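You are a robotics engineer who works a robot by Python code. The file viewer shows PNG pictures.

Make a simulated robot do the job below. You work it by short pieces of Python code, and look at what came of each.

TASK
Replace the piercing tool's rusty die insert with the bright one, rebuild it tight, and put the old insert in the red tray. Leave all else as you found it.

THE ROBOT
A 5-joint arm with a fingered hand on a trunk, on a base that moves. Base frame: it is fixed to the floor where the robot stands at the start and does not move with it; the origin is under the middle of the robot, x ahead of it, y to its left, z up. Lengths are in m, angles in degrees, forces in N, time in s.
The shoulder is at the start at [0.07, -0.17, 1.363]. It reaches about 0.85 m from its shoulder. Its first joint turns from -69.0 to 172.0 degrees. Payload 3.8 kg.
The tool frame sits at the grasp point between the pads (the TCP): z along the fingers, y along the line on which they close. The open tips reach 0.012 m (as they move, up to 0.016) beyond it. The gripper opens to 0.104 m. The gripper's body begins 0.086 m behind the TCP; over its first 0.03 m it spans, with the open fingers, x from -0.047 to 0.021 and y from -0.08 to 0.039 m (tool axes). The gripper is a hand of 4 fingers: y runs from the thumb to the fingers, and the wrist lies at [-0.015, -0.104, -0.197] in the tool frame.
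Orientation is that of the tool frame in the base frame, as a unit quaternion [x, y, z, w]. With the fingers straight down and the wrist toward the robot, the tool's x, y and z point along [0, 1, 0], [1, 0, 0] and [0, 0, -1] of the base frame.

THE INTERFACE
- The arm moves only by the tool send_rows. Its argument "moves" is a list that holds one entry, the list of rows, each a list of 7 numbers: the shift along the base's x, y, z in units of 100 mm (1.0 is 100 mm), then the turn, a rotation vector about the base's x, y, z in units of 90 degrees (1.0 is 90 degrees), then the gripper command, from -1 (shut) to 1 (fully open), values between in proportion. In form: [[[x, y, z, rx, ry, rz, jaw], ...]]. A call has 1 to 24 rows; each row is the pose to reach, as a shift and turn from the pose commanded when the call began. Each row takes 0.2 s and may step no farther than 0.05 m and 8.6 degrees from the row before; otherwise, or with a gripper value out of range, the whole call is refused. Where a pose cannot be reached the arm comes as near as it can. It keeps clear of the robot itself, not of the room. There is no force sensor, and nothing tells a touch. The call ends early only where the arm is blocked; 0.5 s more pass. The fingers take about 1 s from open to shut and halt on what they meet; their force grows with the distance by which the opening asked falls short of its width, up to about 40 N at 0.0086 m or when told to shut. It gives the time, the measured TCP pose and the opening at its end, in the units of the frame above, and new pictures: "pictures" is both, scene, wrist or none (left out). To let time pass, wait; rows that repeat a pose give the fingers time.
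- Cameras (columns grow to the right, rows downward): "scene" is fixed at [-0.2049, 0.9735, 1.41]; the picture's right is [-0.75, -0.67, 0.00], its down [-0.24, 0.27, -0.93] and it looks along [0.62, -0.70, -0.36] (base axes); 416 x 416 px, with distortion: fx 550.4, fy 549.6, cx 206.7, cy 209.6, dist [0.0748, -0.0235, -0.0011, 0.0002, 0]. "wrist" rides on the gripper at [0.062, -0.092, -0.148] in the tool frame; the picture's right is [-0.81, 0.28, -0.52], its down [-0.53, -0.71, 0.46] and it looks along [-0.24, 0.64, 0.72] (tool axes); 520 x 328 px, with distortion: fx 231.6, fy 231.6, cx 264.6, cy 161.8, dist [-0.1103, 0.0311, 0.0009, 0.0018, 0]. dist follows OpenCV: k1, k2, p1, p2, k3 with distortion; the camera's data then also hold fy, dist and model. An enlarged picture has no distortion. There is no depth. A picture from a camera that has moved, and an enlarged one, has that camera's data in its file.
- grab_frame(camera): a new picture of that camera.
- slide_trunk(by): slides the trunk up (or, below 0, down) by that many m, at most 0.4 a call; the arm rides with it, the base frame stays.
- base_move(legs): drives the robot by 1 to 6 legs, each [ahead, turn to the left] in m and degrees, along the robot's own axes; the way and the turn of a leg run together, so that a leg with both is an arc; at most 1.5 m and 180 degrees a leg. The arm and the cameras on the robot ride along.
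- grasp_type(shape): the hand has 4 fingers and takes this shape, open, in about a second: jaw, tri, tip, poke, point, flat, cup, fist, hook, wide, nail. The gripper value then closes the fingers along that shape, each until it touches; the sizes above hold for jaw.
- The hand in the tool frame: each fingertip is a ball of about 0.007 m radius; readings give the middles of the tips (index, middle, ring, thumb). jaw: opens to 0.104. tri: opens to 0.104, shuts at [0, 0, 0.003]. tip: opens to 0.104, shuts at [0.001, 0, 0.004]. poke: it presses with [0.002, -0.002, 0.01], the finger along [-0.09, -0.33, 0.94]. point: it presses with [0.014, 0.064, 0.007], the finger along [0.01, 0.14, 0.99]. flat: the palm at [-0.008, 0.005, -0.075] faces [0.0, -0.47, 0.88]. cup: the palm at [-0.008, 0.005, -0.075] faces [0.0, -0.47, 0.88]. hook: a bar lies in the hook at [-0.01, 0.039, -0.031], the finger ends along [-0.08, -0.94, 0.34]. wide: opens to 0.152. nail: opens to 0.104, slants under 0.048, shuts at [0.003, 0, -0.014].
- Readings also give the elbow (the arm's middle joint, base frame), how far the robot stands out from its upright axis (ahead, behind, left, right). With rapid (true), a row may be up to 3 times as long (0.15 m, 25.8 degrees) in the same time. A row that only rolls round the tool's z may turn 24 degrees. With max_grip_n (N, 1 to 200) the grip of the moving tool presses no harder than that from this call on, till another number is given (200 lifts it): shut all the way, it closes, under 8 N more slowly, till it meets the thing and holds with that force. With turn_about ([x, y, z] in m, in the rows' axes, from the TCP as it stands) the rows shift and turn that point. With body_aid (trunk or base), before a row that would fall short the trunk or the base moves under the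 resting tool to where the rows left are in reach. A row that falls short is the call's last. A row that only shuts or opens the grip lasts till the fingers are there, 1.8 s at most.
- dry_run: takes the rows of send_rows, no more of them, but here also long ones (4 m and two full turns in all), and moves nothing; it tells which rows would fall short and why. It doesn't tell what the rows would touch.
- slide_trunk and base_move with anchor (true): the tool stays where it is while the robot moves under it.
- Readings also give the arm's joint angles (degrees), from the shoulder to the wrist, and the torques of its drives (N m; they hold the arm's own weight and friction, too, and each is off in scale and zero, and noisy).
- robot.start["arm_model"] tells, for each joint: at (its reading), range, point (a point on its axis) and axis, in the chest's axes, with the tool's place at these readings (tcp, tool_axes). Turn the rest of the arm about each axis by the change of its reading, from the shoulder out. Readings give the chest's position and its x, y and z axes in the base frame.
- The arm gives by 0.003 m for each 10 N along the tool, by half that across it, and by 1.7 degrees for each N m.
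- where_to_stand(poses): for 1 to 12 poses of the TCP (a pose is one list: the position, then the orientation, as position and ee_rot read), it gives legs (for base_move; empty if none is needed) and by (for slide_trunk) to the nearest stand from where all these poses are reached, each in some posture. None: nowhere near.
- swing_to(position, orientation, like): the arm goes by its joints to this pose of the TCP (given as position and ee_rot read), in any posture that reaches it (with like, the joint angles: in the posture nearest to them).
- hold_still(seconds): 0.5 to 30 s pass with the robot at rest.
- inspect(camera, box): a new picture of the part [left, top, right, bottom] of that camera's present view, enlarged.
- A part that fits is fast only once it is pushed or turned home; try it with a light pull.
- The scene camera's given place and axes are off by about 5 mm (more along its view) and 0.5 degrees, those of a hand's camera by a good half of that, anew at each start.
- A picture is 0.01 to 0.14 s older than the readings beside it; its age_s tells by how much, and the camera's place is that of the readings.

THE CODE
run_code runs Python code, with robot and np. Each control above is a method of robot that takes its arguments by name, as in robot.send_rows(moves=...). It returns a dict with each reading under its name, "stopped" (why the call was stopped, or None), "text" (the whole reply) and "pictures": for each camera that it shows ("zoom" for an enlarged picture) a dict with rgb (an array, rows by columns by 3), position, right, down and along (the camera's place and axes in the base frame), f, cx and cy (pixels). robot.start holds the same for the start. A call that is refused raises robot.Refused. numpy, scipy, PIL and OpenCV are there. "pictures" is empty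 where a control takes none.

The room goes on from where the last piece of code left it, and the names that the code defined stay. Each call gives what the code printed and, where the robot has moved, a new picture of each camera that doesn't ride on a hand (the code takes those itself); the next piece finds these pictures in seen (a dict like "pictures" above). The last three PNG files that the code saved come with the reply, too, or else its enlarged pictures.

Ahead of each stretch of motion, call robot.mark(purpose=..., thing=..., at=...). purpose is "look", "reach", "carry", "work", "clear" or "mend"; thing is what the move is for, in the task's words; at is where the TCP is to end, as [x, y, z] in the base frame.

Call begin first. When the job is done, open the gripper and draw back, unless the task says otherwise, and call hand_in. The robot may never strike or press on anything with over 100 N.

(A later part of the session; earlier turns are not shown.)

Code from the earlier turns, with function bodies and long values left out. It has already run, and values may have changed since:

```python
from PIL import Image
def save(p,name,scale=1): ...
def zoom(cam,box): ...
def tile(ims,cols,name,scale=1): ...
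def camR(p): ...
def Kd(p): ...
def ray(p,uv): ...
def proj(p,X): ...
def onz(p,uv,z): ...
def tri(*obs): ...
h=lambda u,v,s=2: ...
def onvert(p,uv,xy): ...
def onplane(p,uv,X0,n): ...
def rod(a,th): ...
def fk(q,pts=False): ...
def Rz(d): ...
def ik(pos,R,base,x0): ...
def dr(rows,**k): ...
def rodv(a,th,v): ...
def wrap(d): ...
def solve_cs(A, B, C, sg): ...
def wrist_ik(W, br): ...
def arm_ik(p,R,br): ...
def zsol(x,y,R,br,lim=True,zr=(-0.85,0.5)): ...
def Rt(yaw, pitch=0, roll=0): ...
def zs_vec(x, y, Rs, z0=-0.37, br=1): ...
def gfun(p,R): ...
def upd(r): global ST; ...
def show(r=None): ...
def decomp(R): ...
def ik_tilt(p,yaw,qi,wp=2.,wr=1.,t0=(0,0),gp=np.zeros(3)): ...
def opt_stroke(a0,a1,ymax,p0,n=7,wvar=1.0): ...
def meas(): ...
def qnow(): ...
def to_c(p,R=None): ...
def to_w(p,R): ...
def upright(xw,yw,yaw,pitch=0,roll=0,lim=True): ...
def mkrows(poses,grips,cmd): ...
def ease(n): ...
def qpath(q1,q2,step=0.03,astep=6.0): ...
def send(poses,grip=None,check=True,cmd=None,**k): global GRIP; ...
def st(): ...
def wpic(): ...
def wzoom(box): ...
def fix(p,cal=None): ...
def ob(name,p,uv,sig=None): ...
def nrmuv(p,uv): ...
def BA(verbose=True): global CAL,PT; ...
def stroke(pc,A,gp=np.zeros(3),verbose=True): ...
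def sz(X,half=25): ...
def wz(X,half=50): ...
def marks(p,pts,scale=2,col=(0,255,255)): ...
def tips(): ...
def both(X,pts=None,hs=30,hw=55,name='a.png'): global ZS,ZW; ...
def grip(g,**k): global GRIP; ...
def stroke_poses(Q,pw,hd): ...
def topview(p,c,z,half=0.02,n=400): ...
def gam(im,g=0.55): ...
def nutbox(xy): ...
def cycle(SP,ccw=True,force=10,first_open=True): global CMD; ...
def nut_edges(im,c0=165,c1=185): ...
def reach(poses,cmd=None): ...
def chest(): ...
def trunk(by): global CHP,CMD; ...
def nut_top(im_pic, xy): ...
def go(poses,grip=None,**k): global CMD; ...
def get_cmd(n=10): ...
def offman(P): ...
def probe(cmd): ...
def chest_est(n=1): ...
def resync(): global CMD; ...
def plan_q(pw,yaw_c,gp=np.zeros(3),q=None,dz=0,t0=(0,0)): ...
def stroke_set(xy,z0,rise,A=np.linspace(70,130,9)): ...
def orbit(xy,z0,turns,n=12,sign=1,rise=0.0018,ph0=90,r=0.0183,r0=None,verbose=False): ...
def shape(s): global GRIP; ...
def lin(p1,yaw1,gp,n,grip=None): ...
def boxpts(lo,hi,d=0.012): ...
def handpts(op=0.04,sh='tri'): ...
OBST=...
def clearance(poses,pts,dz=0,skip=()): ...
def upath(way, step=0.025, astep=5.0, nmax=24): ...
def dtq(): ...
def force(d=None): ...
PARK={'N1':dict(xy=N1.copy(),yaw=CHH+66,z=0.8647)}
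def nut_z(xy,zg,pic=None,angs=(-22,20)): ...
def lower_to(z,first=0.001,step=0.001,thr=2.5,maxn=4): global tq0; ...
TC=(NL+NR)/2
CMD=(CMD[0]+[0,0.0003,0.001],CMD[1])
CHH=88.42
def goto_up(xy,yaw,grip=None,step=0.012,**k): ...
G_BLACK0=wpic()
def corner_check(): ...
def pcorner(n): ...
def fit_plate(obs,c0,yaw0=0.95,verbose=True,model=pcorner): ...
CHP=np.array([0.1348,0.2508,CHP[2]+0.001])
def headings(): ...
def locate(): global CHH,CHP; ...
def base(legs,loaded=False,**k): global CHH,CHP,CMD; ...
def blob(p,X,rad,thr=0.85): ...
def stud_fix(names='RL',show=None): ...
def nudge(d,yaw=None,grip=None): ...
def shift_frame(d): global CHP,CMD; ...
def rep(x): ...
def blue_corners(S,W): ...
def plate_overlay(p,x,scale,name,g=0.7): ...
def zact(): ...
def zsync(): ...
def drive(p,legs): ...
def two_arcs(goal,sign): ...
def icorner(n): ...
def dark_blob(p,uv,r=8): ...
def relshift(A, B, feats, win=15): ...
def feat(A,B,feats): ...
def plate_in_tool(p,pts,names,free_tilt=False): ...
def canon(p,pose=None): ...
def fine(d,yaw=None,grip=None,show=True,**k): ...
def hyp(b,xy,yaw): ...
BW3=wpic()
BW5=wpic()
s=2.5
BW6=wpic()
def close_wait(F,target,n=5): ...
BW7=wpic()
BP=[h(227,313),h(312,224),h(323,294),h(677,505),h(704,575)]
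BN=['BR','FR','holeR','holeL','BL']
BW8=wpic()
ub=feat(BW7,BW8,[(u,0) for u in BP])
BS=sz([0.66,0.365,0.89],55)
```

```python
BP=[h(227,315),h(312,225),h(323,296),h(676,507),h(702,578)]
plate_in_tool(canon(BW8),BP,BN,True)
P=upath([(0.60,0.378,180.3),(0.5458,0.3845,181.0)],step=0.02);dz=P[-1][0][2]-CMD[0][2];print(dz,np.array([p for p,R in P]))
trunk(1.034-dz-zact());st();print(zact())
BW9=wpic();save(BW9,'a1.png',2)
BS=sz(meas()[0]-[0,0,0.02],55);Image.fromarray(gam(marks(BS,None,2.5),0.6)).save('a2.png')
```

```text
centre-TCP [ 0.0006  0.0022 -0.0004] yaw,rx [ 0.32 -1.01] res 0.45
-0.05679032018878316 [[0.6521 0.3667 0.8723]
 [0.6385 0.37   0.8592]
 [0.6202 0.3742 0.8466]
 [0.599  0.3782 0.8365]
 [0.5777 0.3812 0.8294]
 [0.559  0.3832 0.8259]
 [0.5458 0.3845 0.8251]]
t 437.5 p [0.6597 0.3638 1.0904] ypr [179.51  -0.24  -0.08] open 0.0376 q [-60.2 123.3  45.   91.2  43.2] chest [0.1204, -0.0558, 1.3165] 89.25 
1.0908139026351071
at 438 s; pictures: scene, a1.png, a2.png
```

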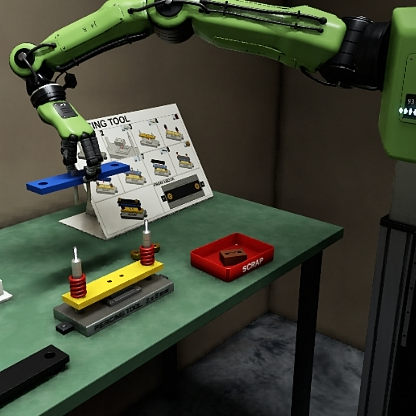

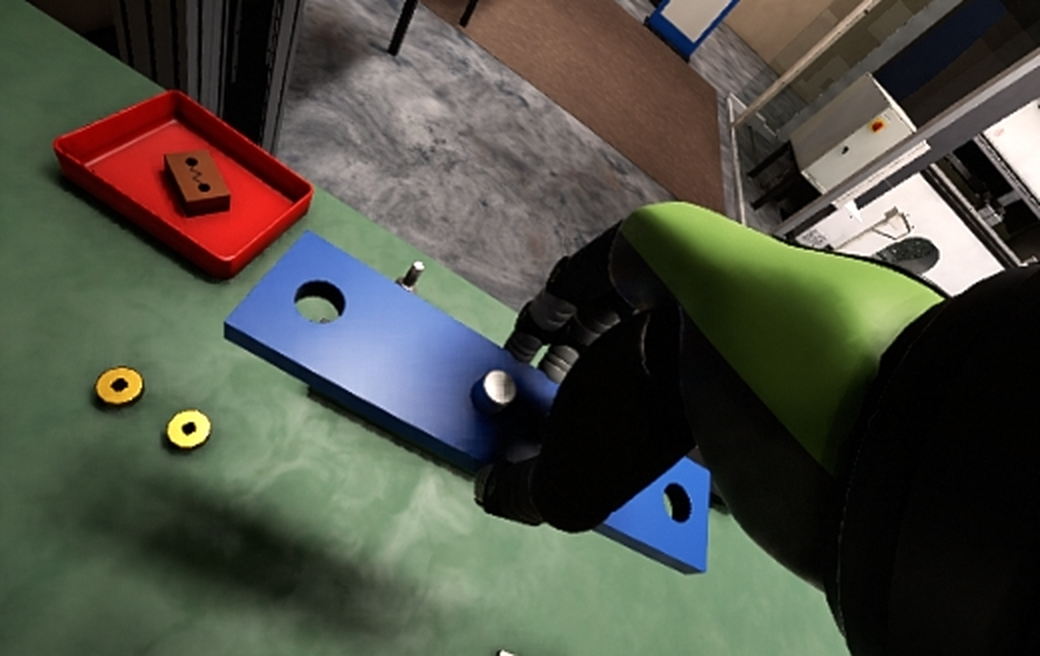

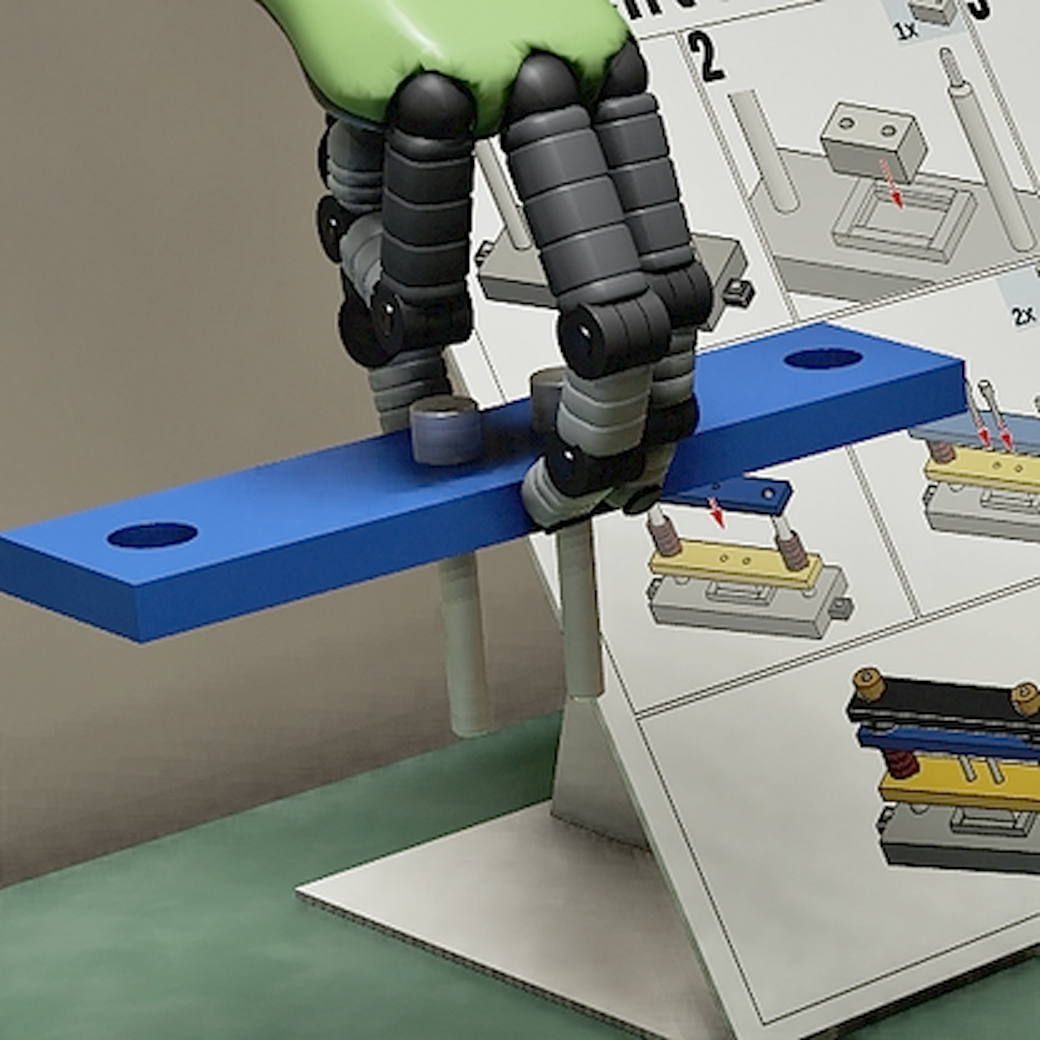

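```python
BP=[h(224,324),h(308,231),h(319,302),h(678,502),h(706,570)]
v=plate_in_tool(canon(BW9),BP,BN,True)
P=upath([(0.60,0.378,180.0),(0.5462,0.3835,180.95-0.6*v[3])],step=0.016);print(P[-1][0])
assert P[-1][0][2]>1.028
go(P);st();trunk(1.024-zact());st()
YS=sz([*TC,1.0],62);BW10=wpic()
Image.fromarray(gam(marks(YS,None,2.5),0.7)).save('a1.png');save(BW10,'a2.png',2.5)
```

```text
centre-TCP [ 0.0001  0.0022 -0.0008] yaw,rx [ 1.71 -0.03] res 0.66
[0.5462 0.3835 1.0328]
t 440.1 p [0.5462 0.3838 1.0321] ypr [-179.84   -0.      0.16] open 0.0376 q [-55.2 127.5  73.9  65.5  48.7] chest [0.1207, -0.0545, 1.3157] 89.25 
t 440.9 p [0.5452 0.3836 1.0242] ypr [-179.84    0.08    0.08] open 0.0375 q [-55.2 127.5  74.   65.3  48.7] chest [0.122, -0.0563, 1.3089] 89.25
at 441 s; pictures: scene, a1.png, a2.png
```

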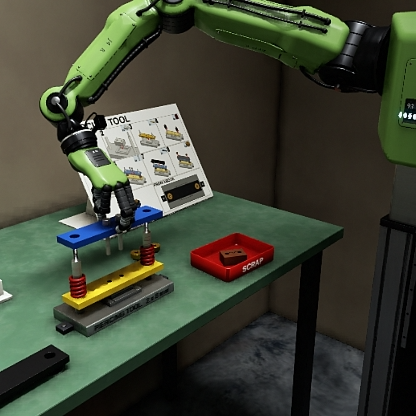

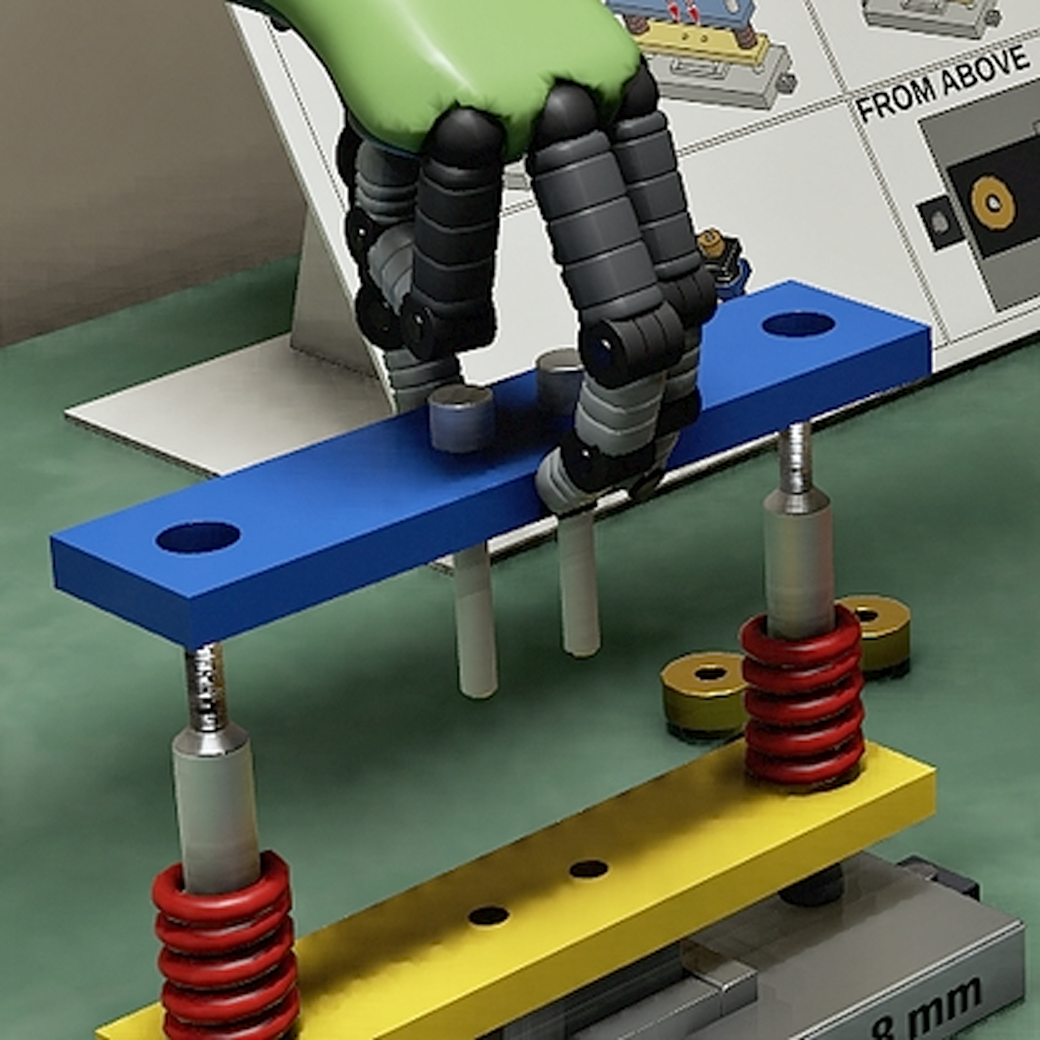

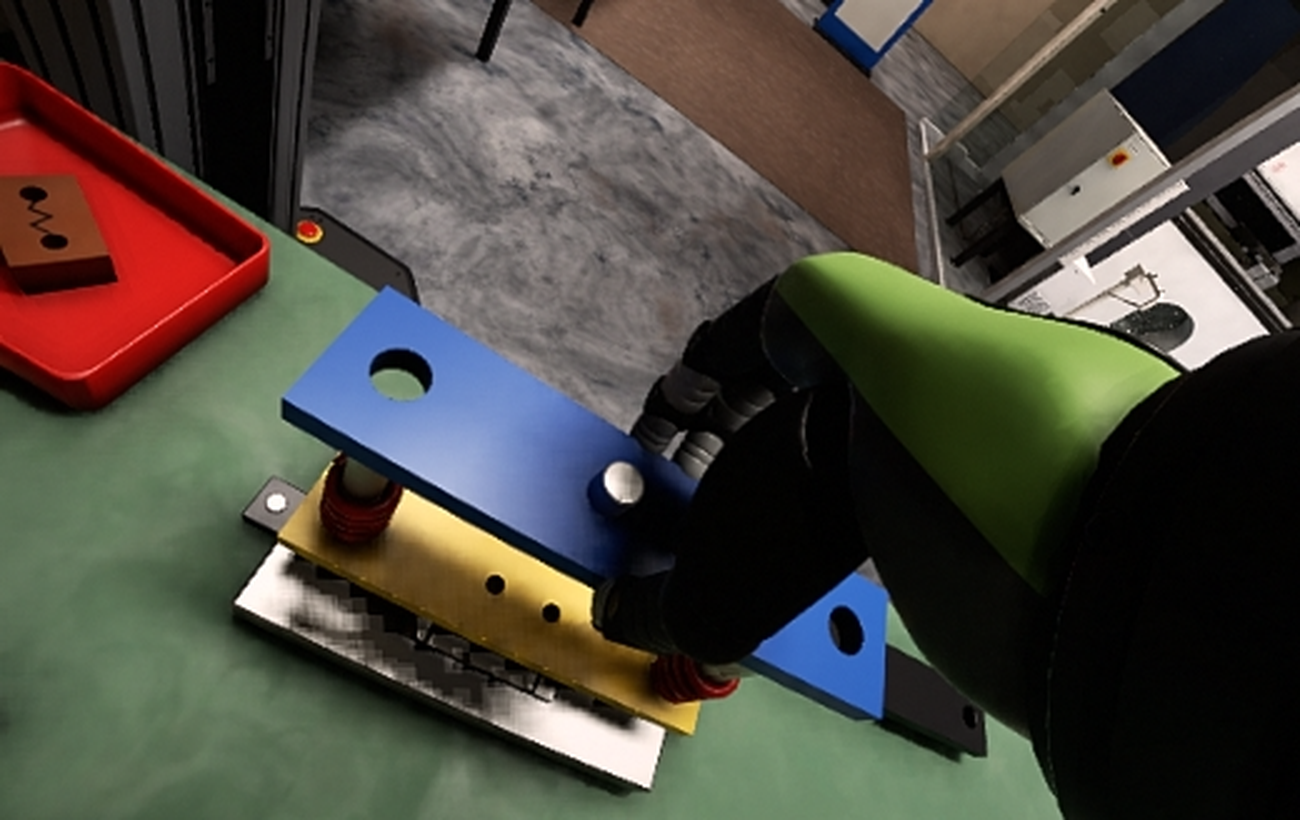

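```python
s=2.5;Bc=canon(BW10)
so=[(YS,'FL',h(189,597,s)),(YS,'BL',h(50,537,s)),(YS,'FR',h(930,326,s)),(YS,'BR',h(792,280,s)),(YS,'FLb',h(191,651,s)),(YS,'FRb',h(932,371,s)),(YS,'holeL',h(198,537,s)),(YS,'holeR',h(798,324,s))]
wo=[(Bc,'BR',h(281,400,s)),(Bc,'FR',h(387,285,s)),(Bc,'holeR',h(401,374,s)),(Bc,'holeL',h(846,630,s)),(Bc,'BL',h(882,717,s))]
x=fit_plate(so+wo,[0.546,0.385,1.021]);rep(x)
xs=fit_plate(so,[0.546,0.385,1.021]);rep(xs)
plate_in_tool(Bc,[o[2] for o in wo],[o[1] for o in wo],True)
for uv in (h(551,613,s),h(495,584,s)): print('yellow hole (wrist)',onz(fix(Bc),dark_blob(BW10,uv,5),0.907))
for uv in (h(488,916,s),h(588,868,s)): print('yellow hole (scene)',onz(fix(YS),uv,0.907))
for uv in (h(478,691,s),h(582,650,s)): print('tip (scene)',onz(fix(YS),uv,x[2]-0.0595))
```

```text
plate top centre [0.545  0.385  1.0229] rx(L up) ry(front up) yaw [0.62 0.98 0.64] res mm 0.58 [0.2 0.2 0.3 0.4 0.6 0.4 0.2 0.  0.6 0.3 0.1 0.1 0.4]
hole L bottom - stud [-0.0019 -0.    ] z 1.0118
hole R bottom - stud [-0.0028 -0.0004] z 1.01
tips in plate [[-0.0282 -0.0109 -0.0031]
 [-0.0283  0.0073 -0.003 ]
 [ 0.0037  0.0242  0.0675]
 [ 0.0288 -0.0018 -0.001 ]]
plate top centre [0.5482 0.3824 1.0212] rx(L up) ry(front up) yaw [0.41 0.82 0.25] res mm 0.37 [0.3 0.1 0.3 0.1 0.4 0.4 0.2 0.1]
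hole L bottom - stud [ 0.002  -0.0026] z 1.0098
hole R bottom - stud [-0.0001 -0.003 ] z 1.0086
tips in plate [[-0.0314 -0.0085 -0.0014]
 [-0.0316  0.0097 -0.0013]
 [ 0.0005  0.0266  0.0692]
 [ 0.0256  0.001   0.0006]]
centre-TCP [ 0.0004  0.0022 -0.0003] yaw,rx [ 1.15 -0.47] res 0.41
yellow hole (wrist) [0.5477 0.3997 0.907 ]
yellow hole (wrist) [0.5474 0.3702 0.907 ]
yellow hole (scene) [0.5456 0.401  0.907 ]
yellow hole (scene) [0.5465 0.3708 0.907 ]
tip (scene) [0.5449 0.4002 0.9634]
tip (scene) [0.5442 0.3708 0.9634]
at 441 s; pictures: none, as the robot has not moved
```

```python
fine([0.0018,-0.0002,0],yaw=decomp(CMD[1])[0]+0.2)
tq0=np.array(ST['joint torques'])
for dz in (-0.025,-0.0285):
    trunk(dz);f=force();print(zact().round(4),f)
    if f[2]>4: break
st()
YS=sz([*TC,0.935],32);BW11=wpic()
Image.fromarray(gam(marks(YS,None,2.5),0.7)).save('a1.png');save(BW11,'a2.png',2.5)
```

```text
fine tilt [-179.87    0.02   -0.03]
1.0003 [-0.8  0.4  3.2]
0.9716 [-0.3  2.   0.7]
t 444.1 p [0.5464 0.3844 0.9713] ypr [-179.84    0.      0.  ] open 0.0376 q [-55.1 127.5  73.9  65.5  48.8] chest [0.123, -0.0556, 1.2542] 89.25
at 444 s; pictures: scene, a1.png, a2.png
```

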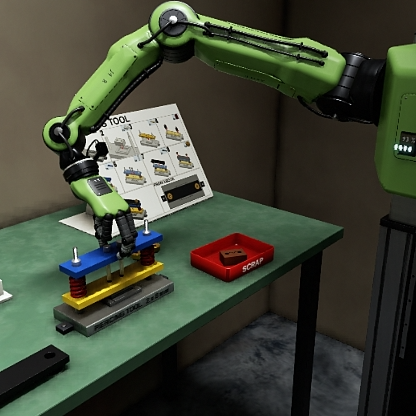

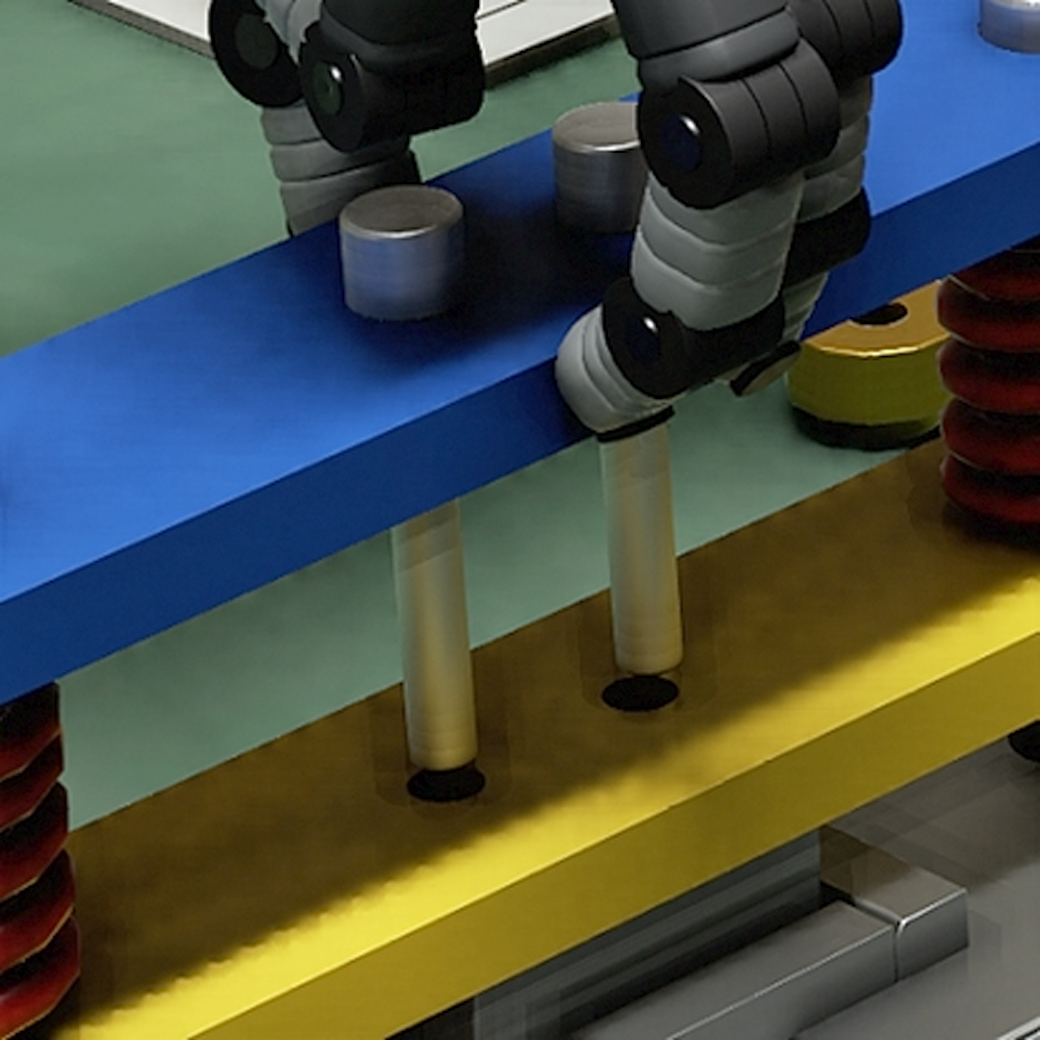

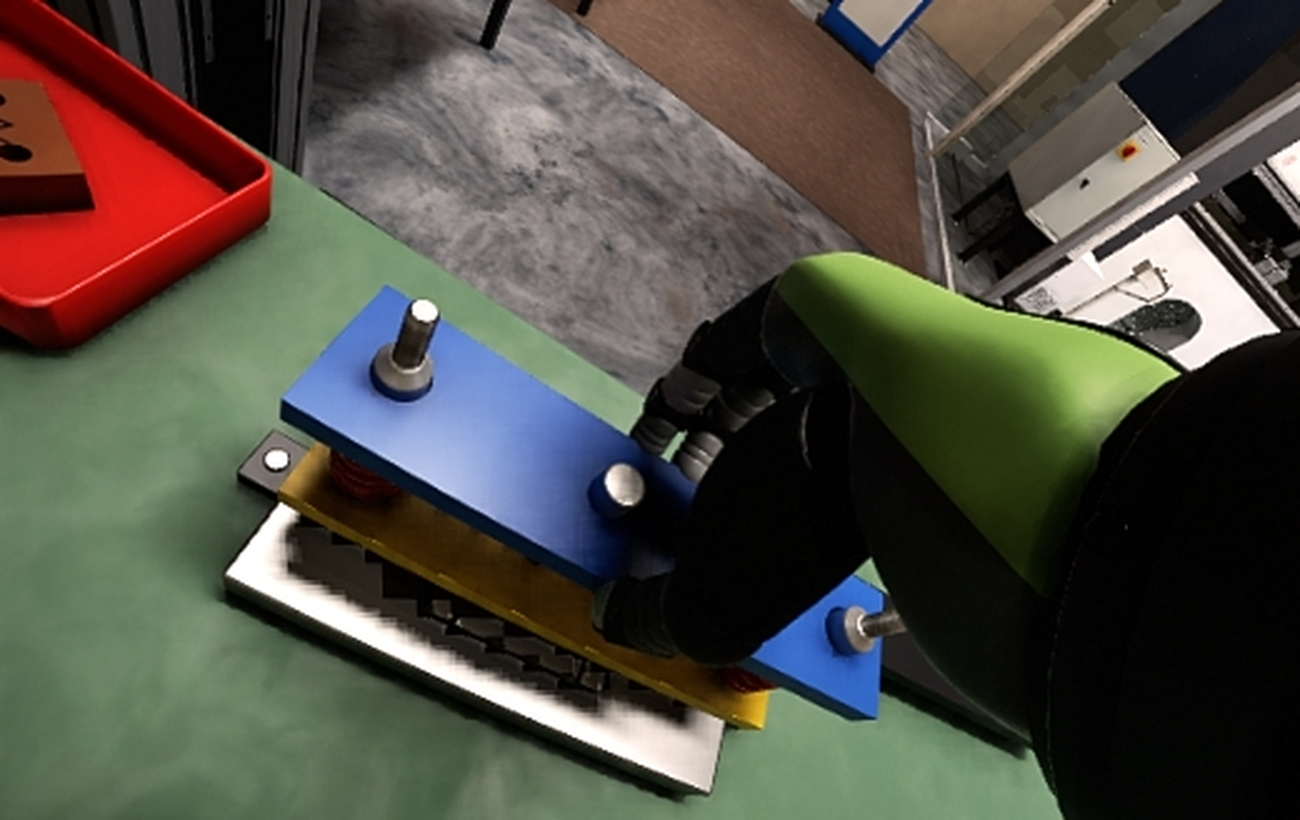

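```python
fine([0.0006,0.0003,0]);
YS0=sz([*TC,0.935],32)
trunk(-0.008);print(zact(),force())
YS=sz([*TC,0.935],32)
Image.fromarray(gam(marks(YS0,None,2.5),0.7)[560:900,300:800]).save('a2.png')
Image.fromarray(gam(marks(YS,None,2.5),0.7)).save('a1.png')
```

```text
fine tilt [-179.87    0.07   -0.11]
0.9624449752819297 [1.4 0.8 0.5]
at 445 s; pictures: scene, a2.png, a1.png
```

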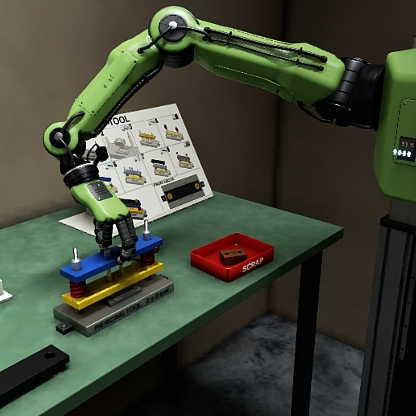

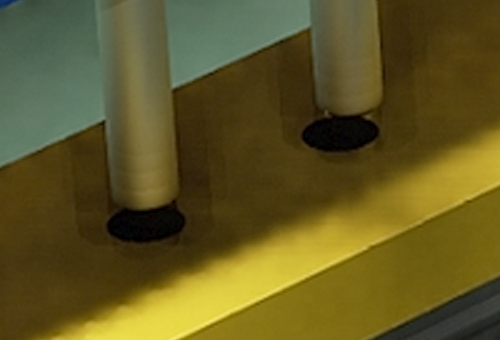

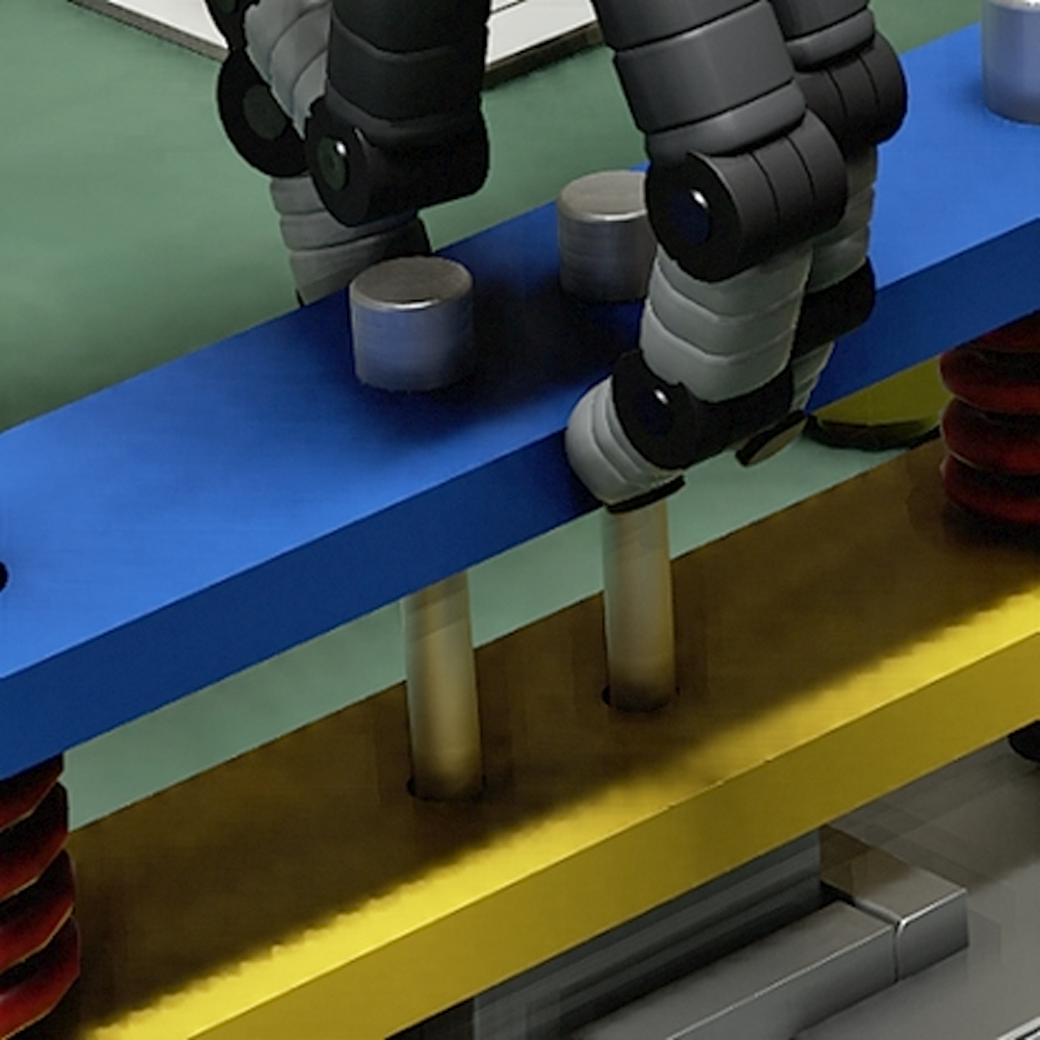

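```python
trunk(-0.007);f=force();print(zact(),f)
if f[2]>4:
    robot.mark(purpose='clear',thing='blue punch holder plate',at=[0.547,0.385,1.04])
    grip(0.3);st()
YS=sz([*TC,0.935],62)
Image.fromarray(gam(marks(YS,None,2.5),0.7)).save('a1.png')
```

```text
0.9590568830594641 [ 3.4 -1.4 12.9]
t 448.1 p [0.5462 0.3841 0.9565] ypr [-179.92    0.      0.  ] open 0.0697 q [-55.2 127.5  73.8  65.5  48.7] chest [0.1212, -0.057, 1.2395] 89.25
at 448 s; pictures: scene, a1.png
```

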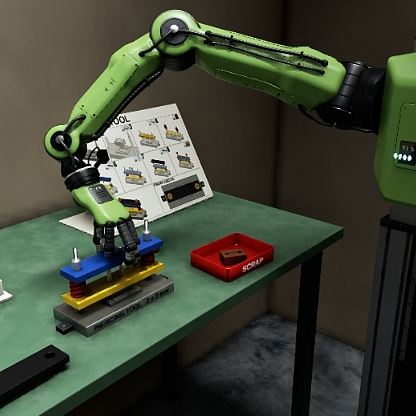

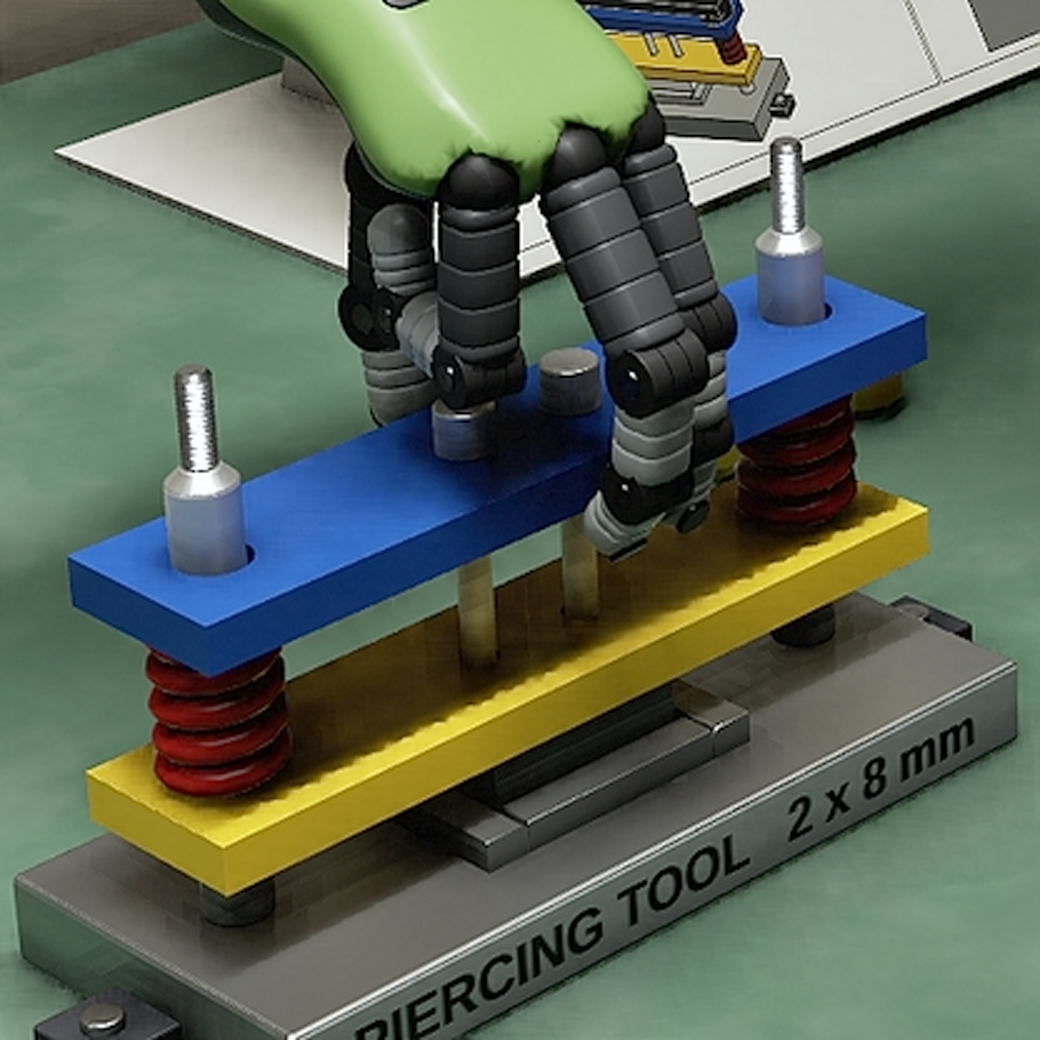

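```python
zsync();trunk(1.035-CMD[0][2]);zsync();st()
for k in ('punches','blue'): OBST.pop(k,None)
OBST['stack']=([0.52,0.278,0.85],[0.574,0.492,0.97])
pc=to_c(CMD[0])
for leg in ([0.285,0],[0.30,0],[0.32,0]):
    b=drive((CHP[0],CHP[1],CHH),[leg])[-1];print(leg,b,b[:2]+(Rz(b[2])@pc)[:2],hyp(b,[0.468,0.668],181))
print(pc)
K0=PARK['black']['img']
KS=zoom('scene',[0,320,96,416]);Image.fromarray(gam(marks(KS,None,2.5),0.6)).save('a1.png')
tile([gam(marks(K0,None,2),0.6),gam(marks(G_BLACK0,None,2),0.6)],1,'a2.png')
```

```text
t 449.5 p [0.5459 0.3842 1.0327] ypr [-179.92   -0.16    0.16] open 0.0697 q [-55.1 127.5  73.7  65.7  48.8] chest [0.1201, -0.0566, 1.3144] 89.25 
[0.285, 0] [ 0.1256  0.2291 89.2475] [0.5523 0.6686] (array([ 0.443, -0.337]), (-0.2681, array([-48.3, 132.1,  90.7,  53.6,  55. ])))
[0.3, 0] [ 0.1258  0.2441 89.2475] [0.5525 0.6836] (array([ 0.428, -0.337]), (-0.2981, array([-51.4, 130.4,  92.6,  49.7,  52.1])))
[0.32, 0] [ 0.1261  0.2641 89.2475] [0.5528 0.7036] (array([ 0.408, -0.337]), (-0.3302, array([-54.8, 128.3,  94.7,  45.4,  48.8])))
[ 0.4451 -0.4209 -0.2822]
at 450 s; pictures: scene, a1.png, a2.png
```

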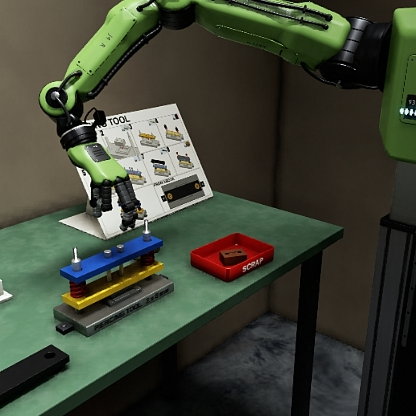

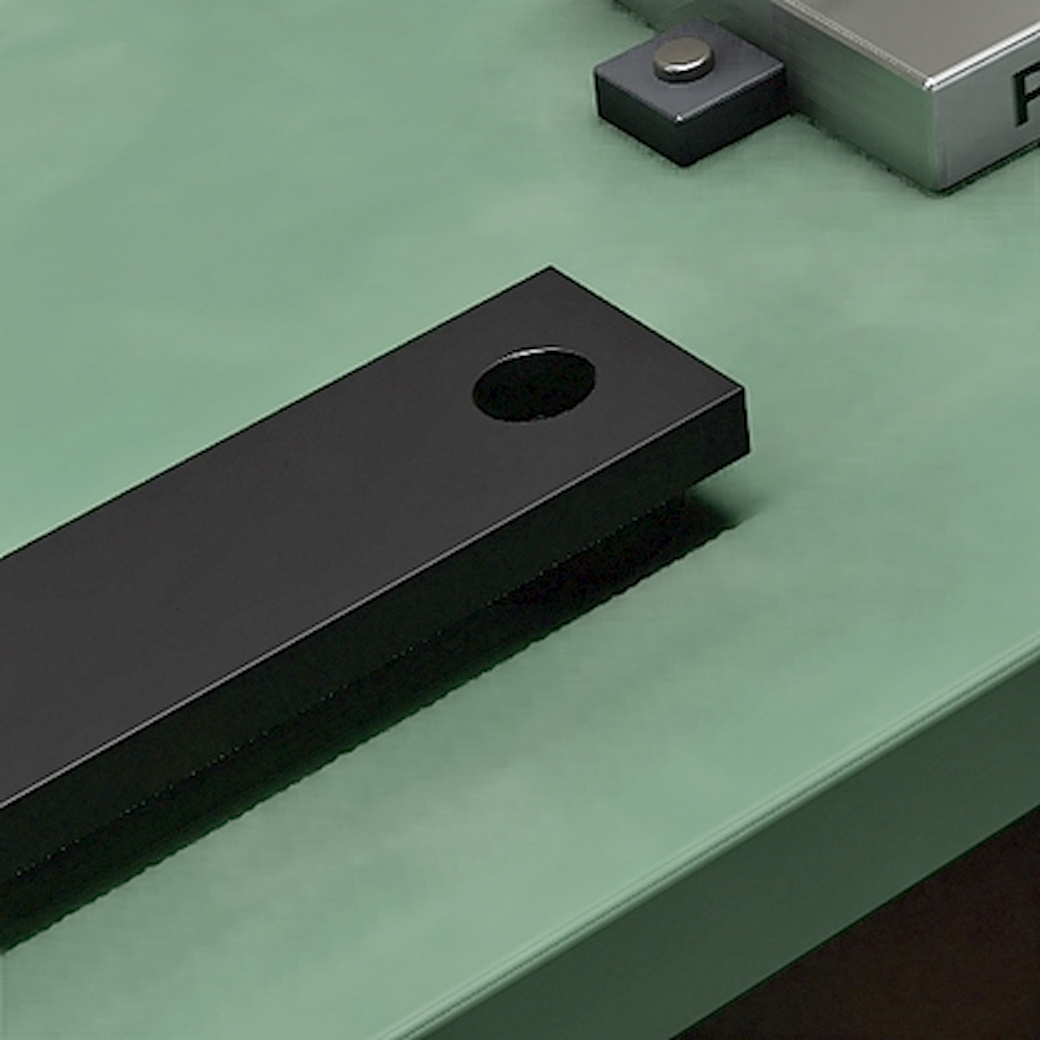

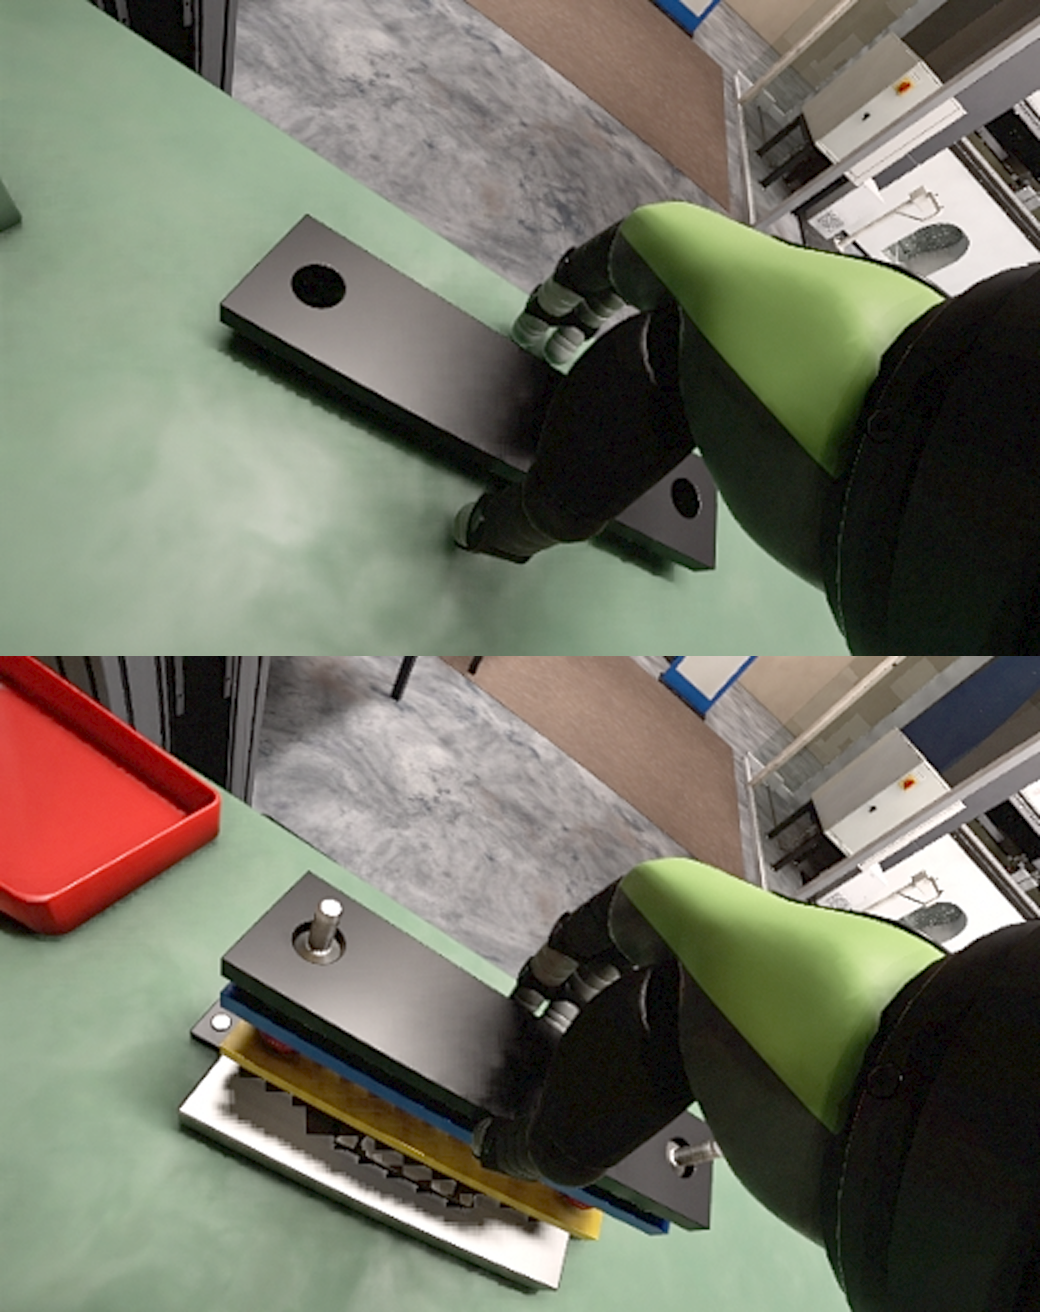

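```python
KN=['BR','FR','holeR','holeL','BL']
plate_in_tool(canon(K0),[h(220,305),h(306,214),h(319,286),h(687,498),h(715,569)],KN,True)
plate_in_tool(canon(G_BLACK0),[h(223,305),h(309,215),h(320,286),h(681,501),h(710,572)],KN,True)
s=2.5
for n,uv in (('BR',(551,266)),('FR',(744,388)),('holeR',(534,384))): print(n,onz(fix(KS),h(*uv,s),0.873))
robot.mark(purpose='reach',thing='black top plate',at=[0.468,0.668,0.870])
base([[0.287,0]]);st()
P=upath([(0.4682,0.6675,181.0)],step=0.025);print(P[-1][0]);go(P,grip=0.3);zsync();trunk(0.893-CMD[0][2]);zsync();st()
K1=wpic();save(K1,'a1.png',2.5)
```

```text
centre-TCP [-0.0001 -0.0002  0.0063] yaw,rx [1.11 0.06] res 0.48
centre-TCP [-0.0003  0.      0.004 ] yaw,rx [ 0.45 -0.31] res 0.53
BR [0.4979 0.5631 0.873 ]
FR [0.4504 0.5618 0.873 ]
holeR [0.4743 0.5819 0.873 ]
headings [89.4  89.43 89.4 ] est [0.1233 0.234  1.3151] chest [0.1228 0.2337 1.3158] CHP [0.1233 0.2339 1.3144]
resync: dp [-0.0009 -0.0004  0.0011] drot [-0.11  0.17 -0.12] off [ 0.0007 -0.0003] chest est-CHP [0.     0.0001 0.0006] [-0.0005 -0.0002  0.0014]
t 451.7 p [0.5479 0.6745 1.0338] ypr [-179.84   -0.16   -0.  ] open 0.0697 q [-55.1 127.5  73.6  65.9  48.8] chest [0.1228, 0.2337, 1.3158] 89.41 
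[0.4682 0.6675 1.0307]
t 455.0 p [0.47   0.6683 0.8919] ypr [-179.03    0.08    0.08] open 0.0696 q [-50.2 131.1  90.8  52.1  53.3] chest [0.1234, 0.236, 1.1769] 89.41
at 455 s; pictures: scene, a1.png
```

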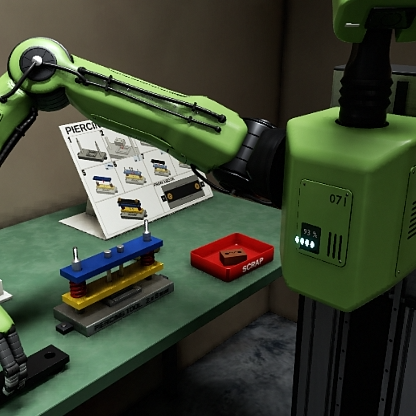

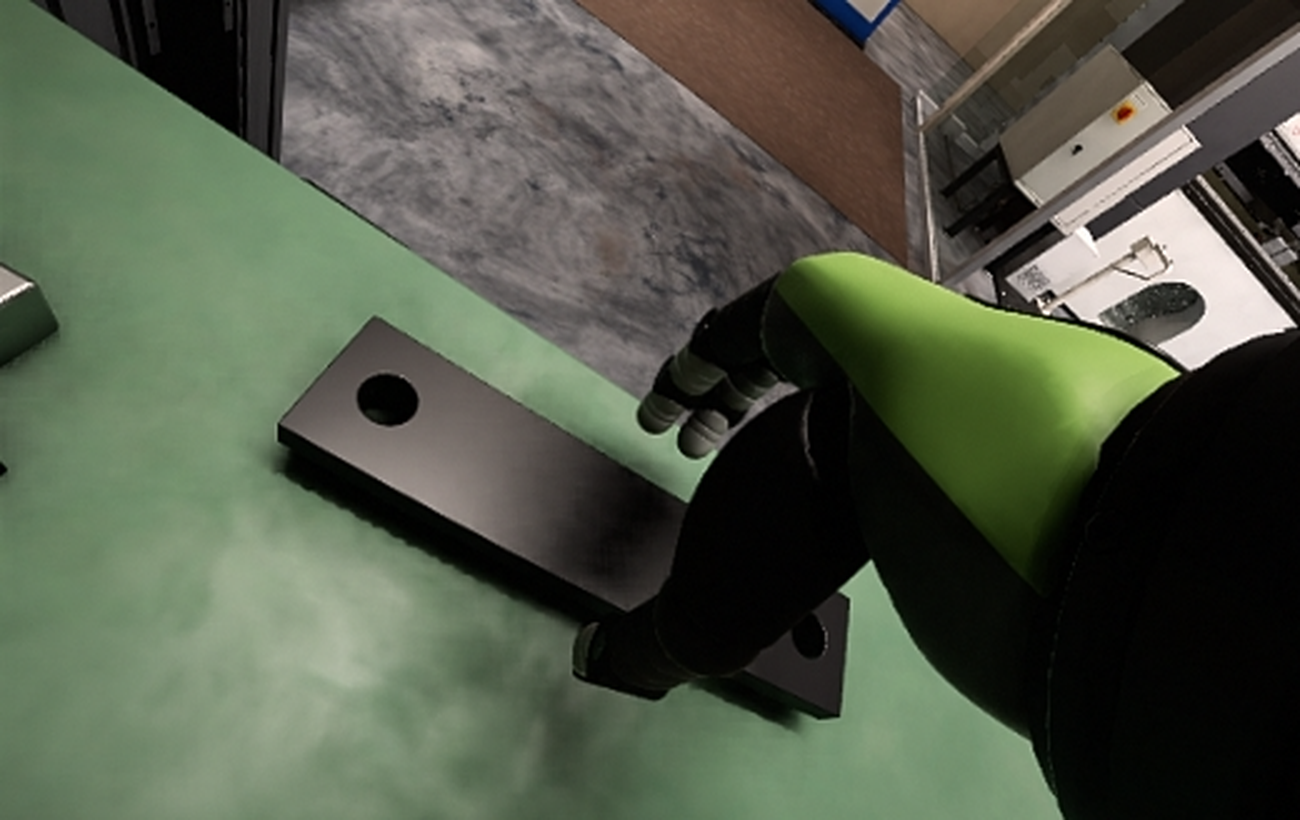

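```python
s=2.5
v=plate_in_tool(canon(K1),[h(277,424,s),h(376,315,s),h(387,399,s),h(839,716,s),h(850,599,s)],['BR','FR','holeR','BL','FL'],True)
v2=plate_in_tool(canon(K1),[h(277,424,s),h(376,315,s),h(387,399,s),h(839,716,s),h(850,599,s)],['BR','FR','holeR','BL','FL'],False)
print(zact(),CMD[0])
for d in ([0,0],[0,-0.002],[0.001,-0.002]): print(upright(*(CMD[0][:2]+d),decomp(CMD[1])[0]+0.7)[0])
```

```text
centre-TCP [-0.0009  0.0002 -0.019 ] yaw,rx [0.81 0.03] res 0.63
centre-TCP [-0.0009  0.0002 -0.0189] yaw,rx [0.83 0.  ] res 0.63
0.8922520526551476 [0.4682 0.6675 0.8928]
[0.4682 0.6675 0.8934]
[0.4682 0.6655 0.8894]
[0.4692 0.6655 0.8889]
at 455 s; pictures: none, as the robot has not moved
```

```python
z0=CMD[0][2];nudge([-0.0009,-0.0013],decomp(CMD[1])[0]+0.8);dz=CMD[0][2]-z0
trunk(-0.022-dz);st()
K2=wpic();KP=[h(223,305),h(309,215),h(320,286),h(681,501),h(710,572)]
save(K2,'a1.png',2.5)
```

```text
t 456.6 p [0.4679 0.667  0.8702] ypr [-178.22    0.     -0.16] open 0.0696 q [-50.6 131.2  90.9  52.1  52.6] chest [0.1233, 0.235, 1.1558] 89.41
at 457 s; pictures: scene, a1.png
```

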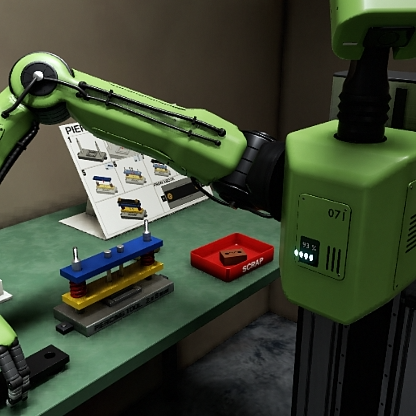

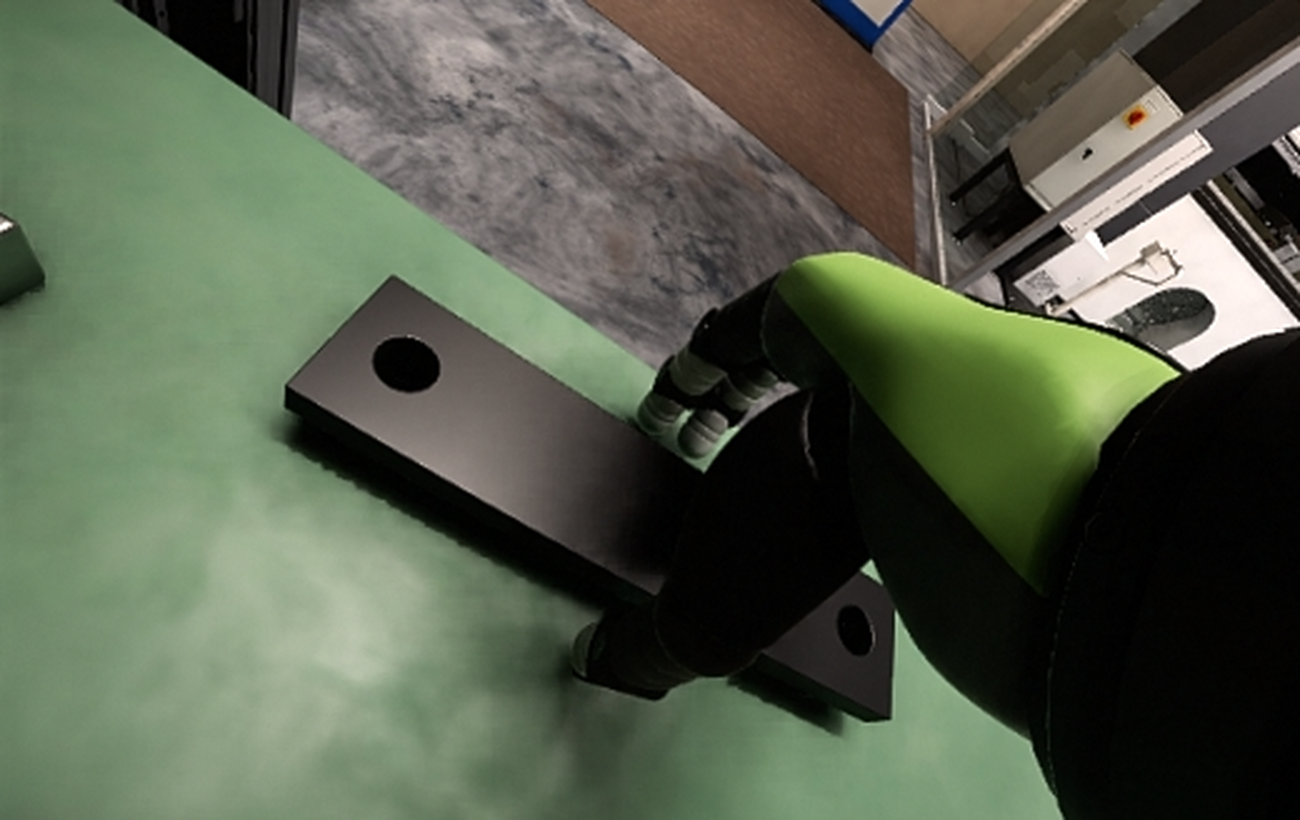

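```python
s=2.5;KP=[h(285,386,s),h(392,274,s),h(406,364,s),h(856,630,s),h(891,718,s)]
v=plate_in_tool(canon(K2),KP,KN,True)
if abs(v[1]-0.0015)<0.0008:
    ok=close_wait(28,0.039);print(np.array(ST['fingertips']))
    if ok:
        robot.mark(purpose='carry',thing='black top plate',at=[0.546,0.384,0.979])
        tq0=np.array(ST['joint torques']);trunk(0.02);st();print(force())
    K3=wpic();save(K3,'a1.png',2.5)
```

```text
centre-TCP [-0.      0.002   0.0038] yaw,rx [ 0.39 -0.21] res 0.28
open 0.0388
[[ 0.0092  0.0287  0.0043]
 [-0.0082  0.0296  0.0033]
 [-0.0249 -0.0072 -0.0606]
 [ 0.0011 -0.0278  0.0028]]
t 459.4 p [0.4689 0.6663 0.8876] ypr [-178.3    -0.25    0.24] open 0.0368 q [-50.7 131.   90.9  52.1  52.4] chest [0.1241, 0.236, 1.1776] 89.41 
[  0.    0.8 -16.2]
at 459 s; pictures: scene, a1.png
```

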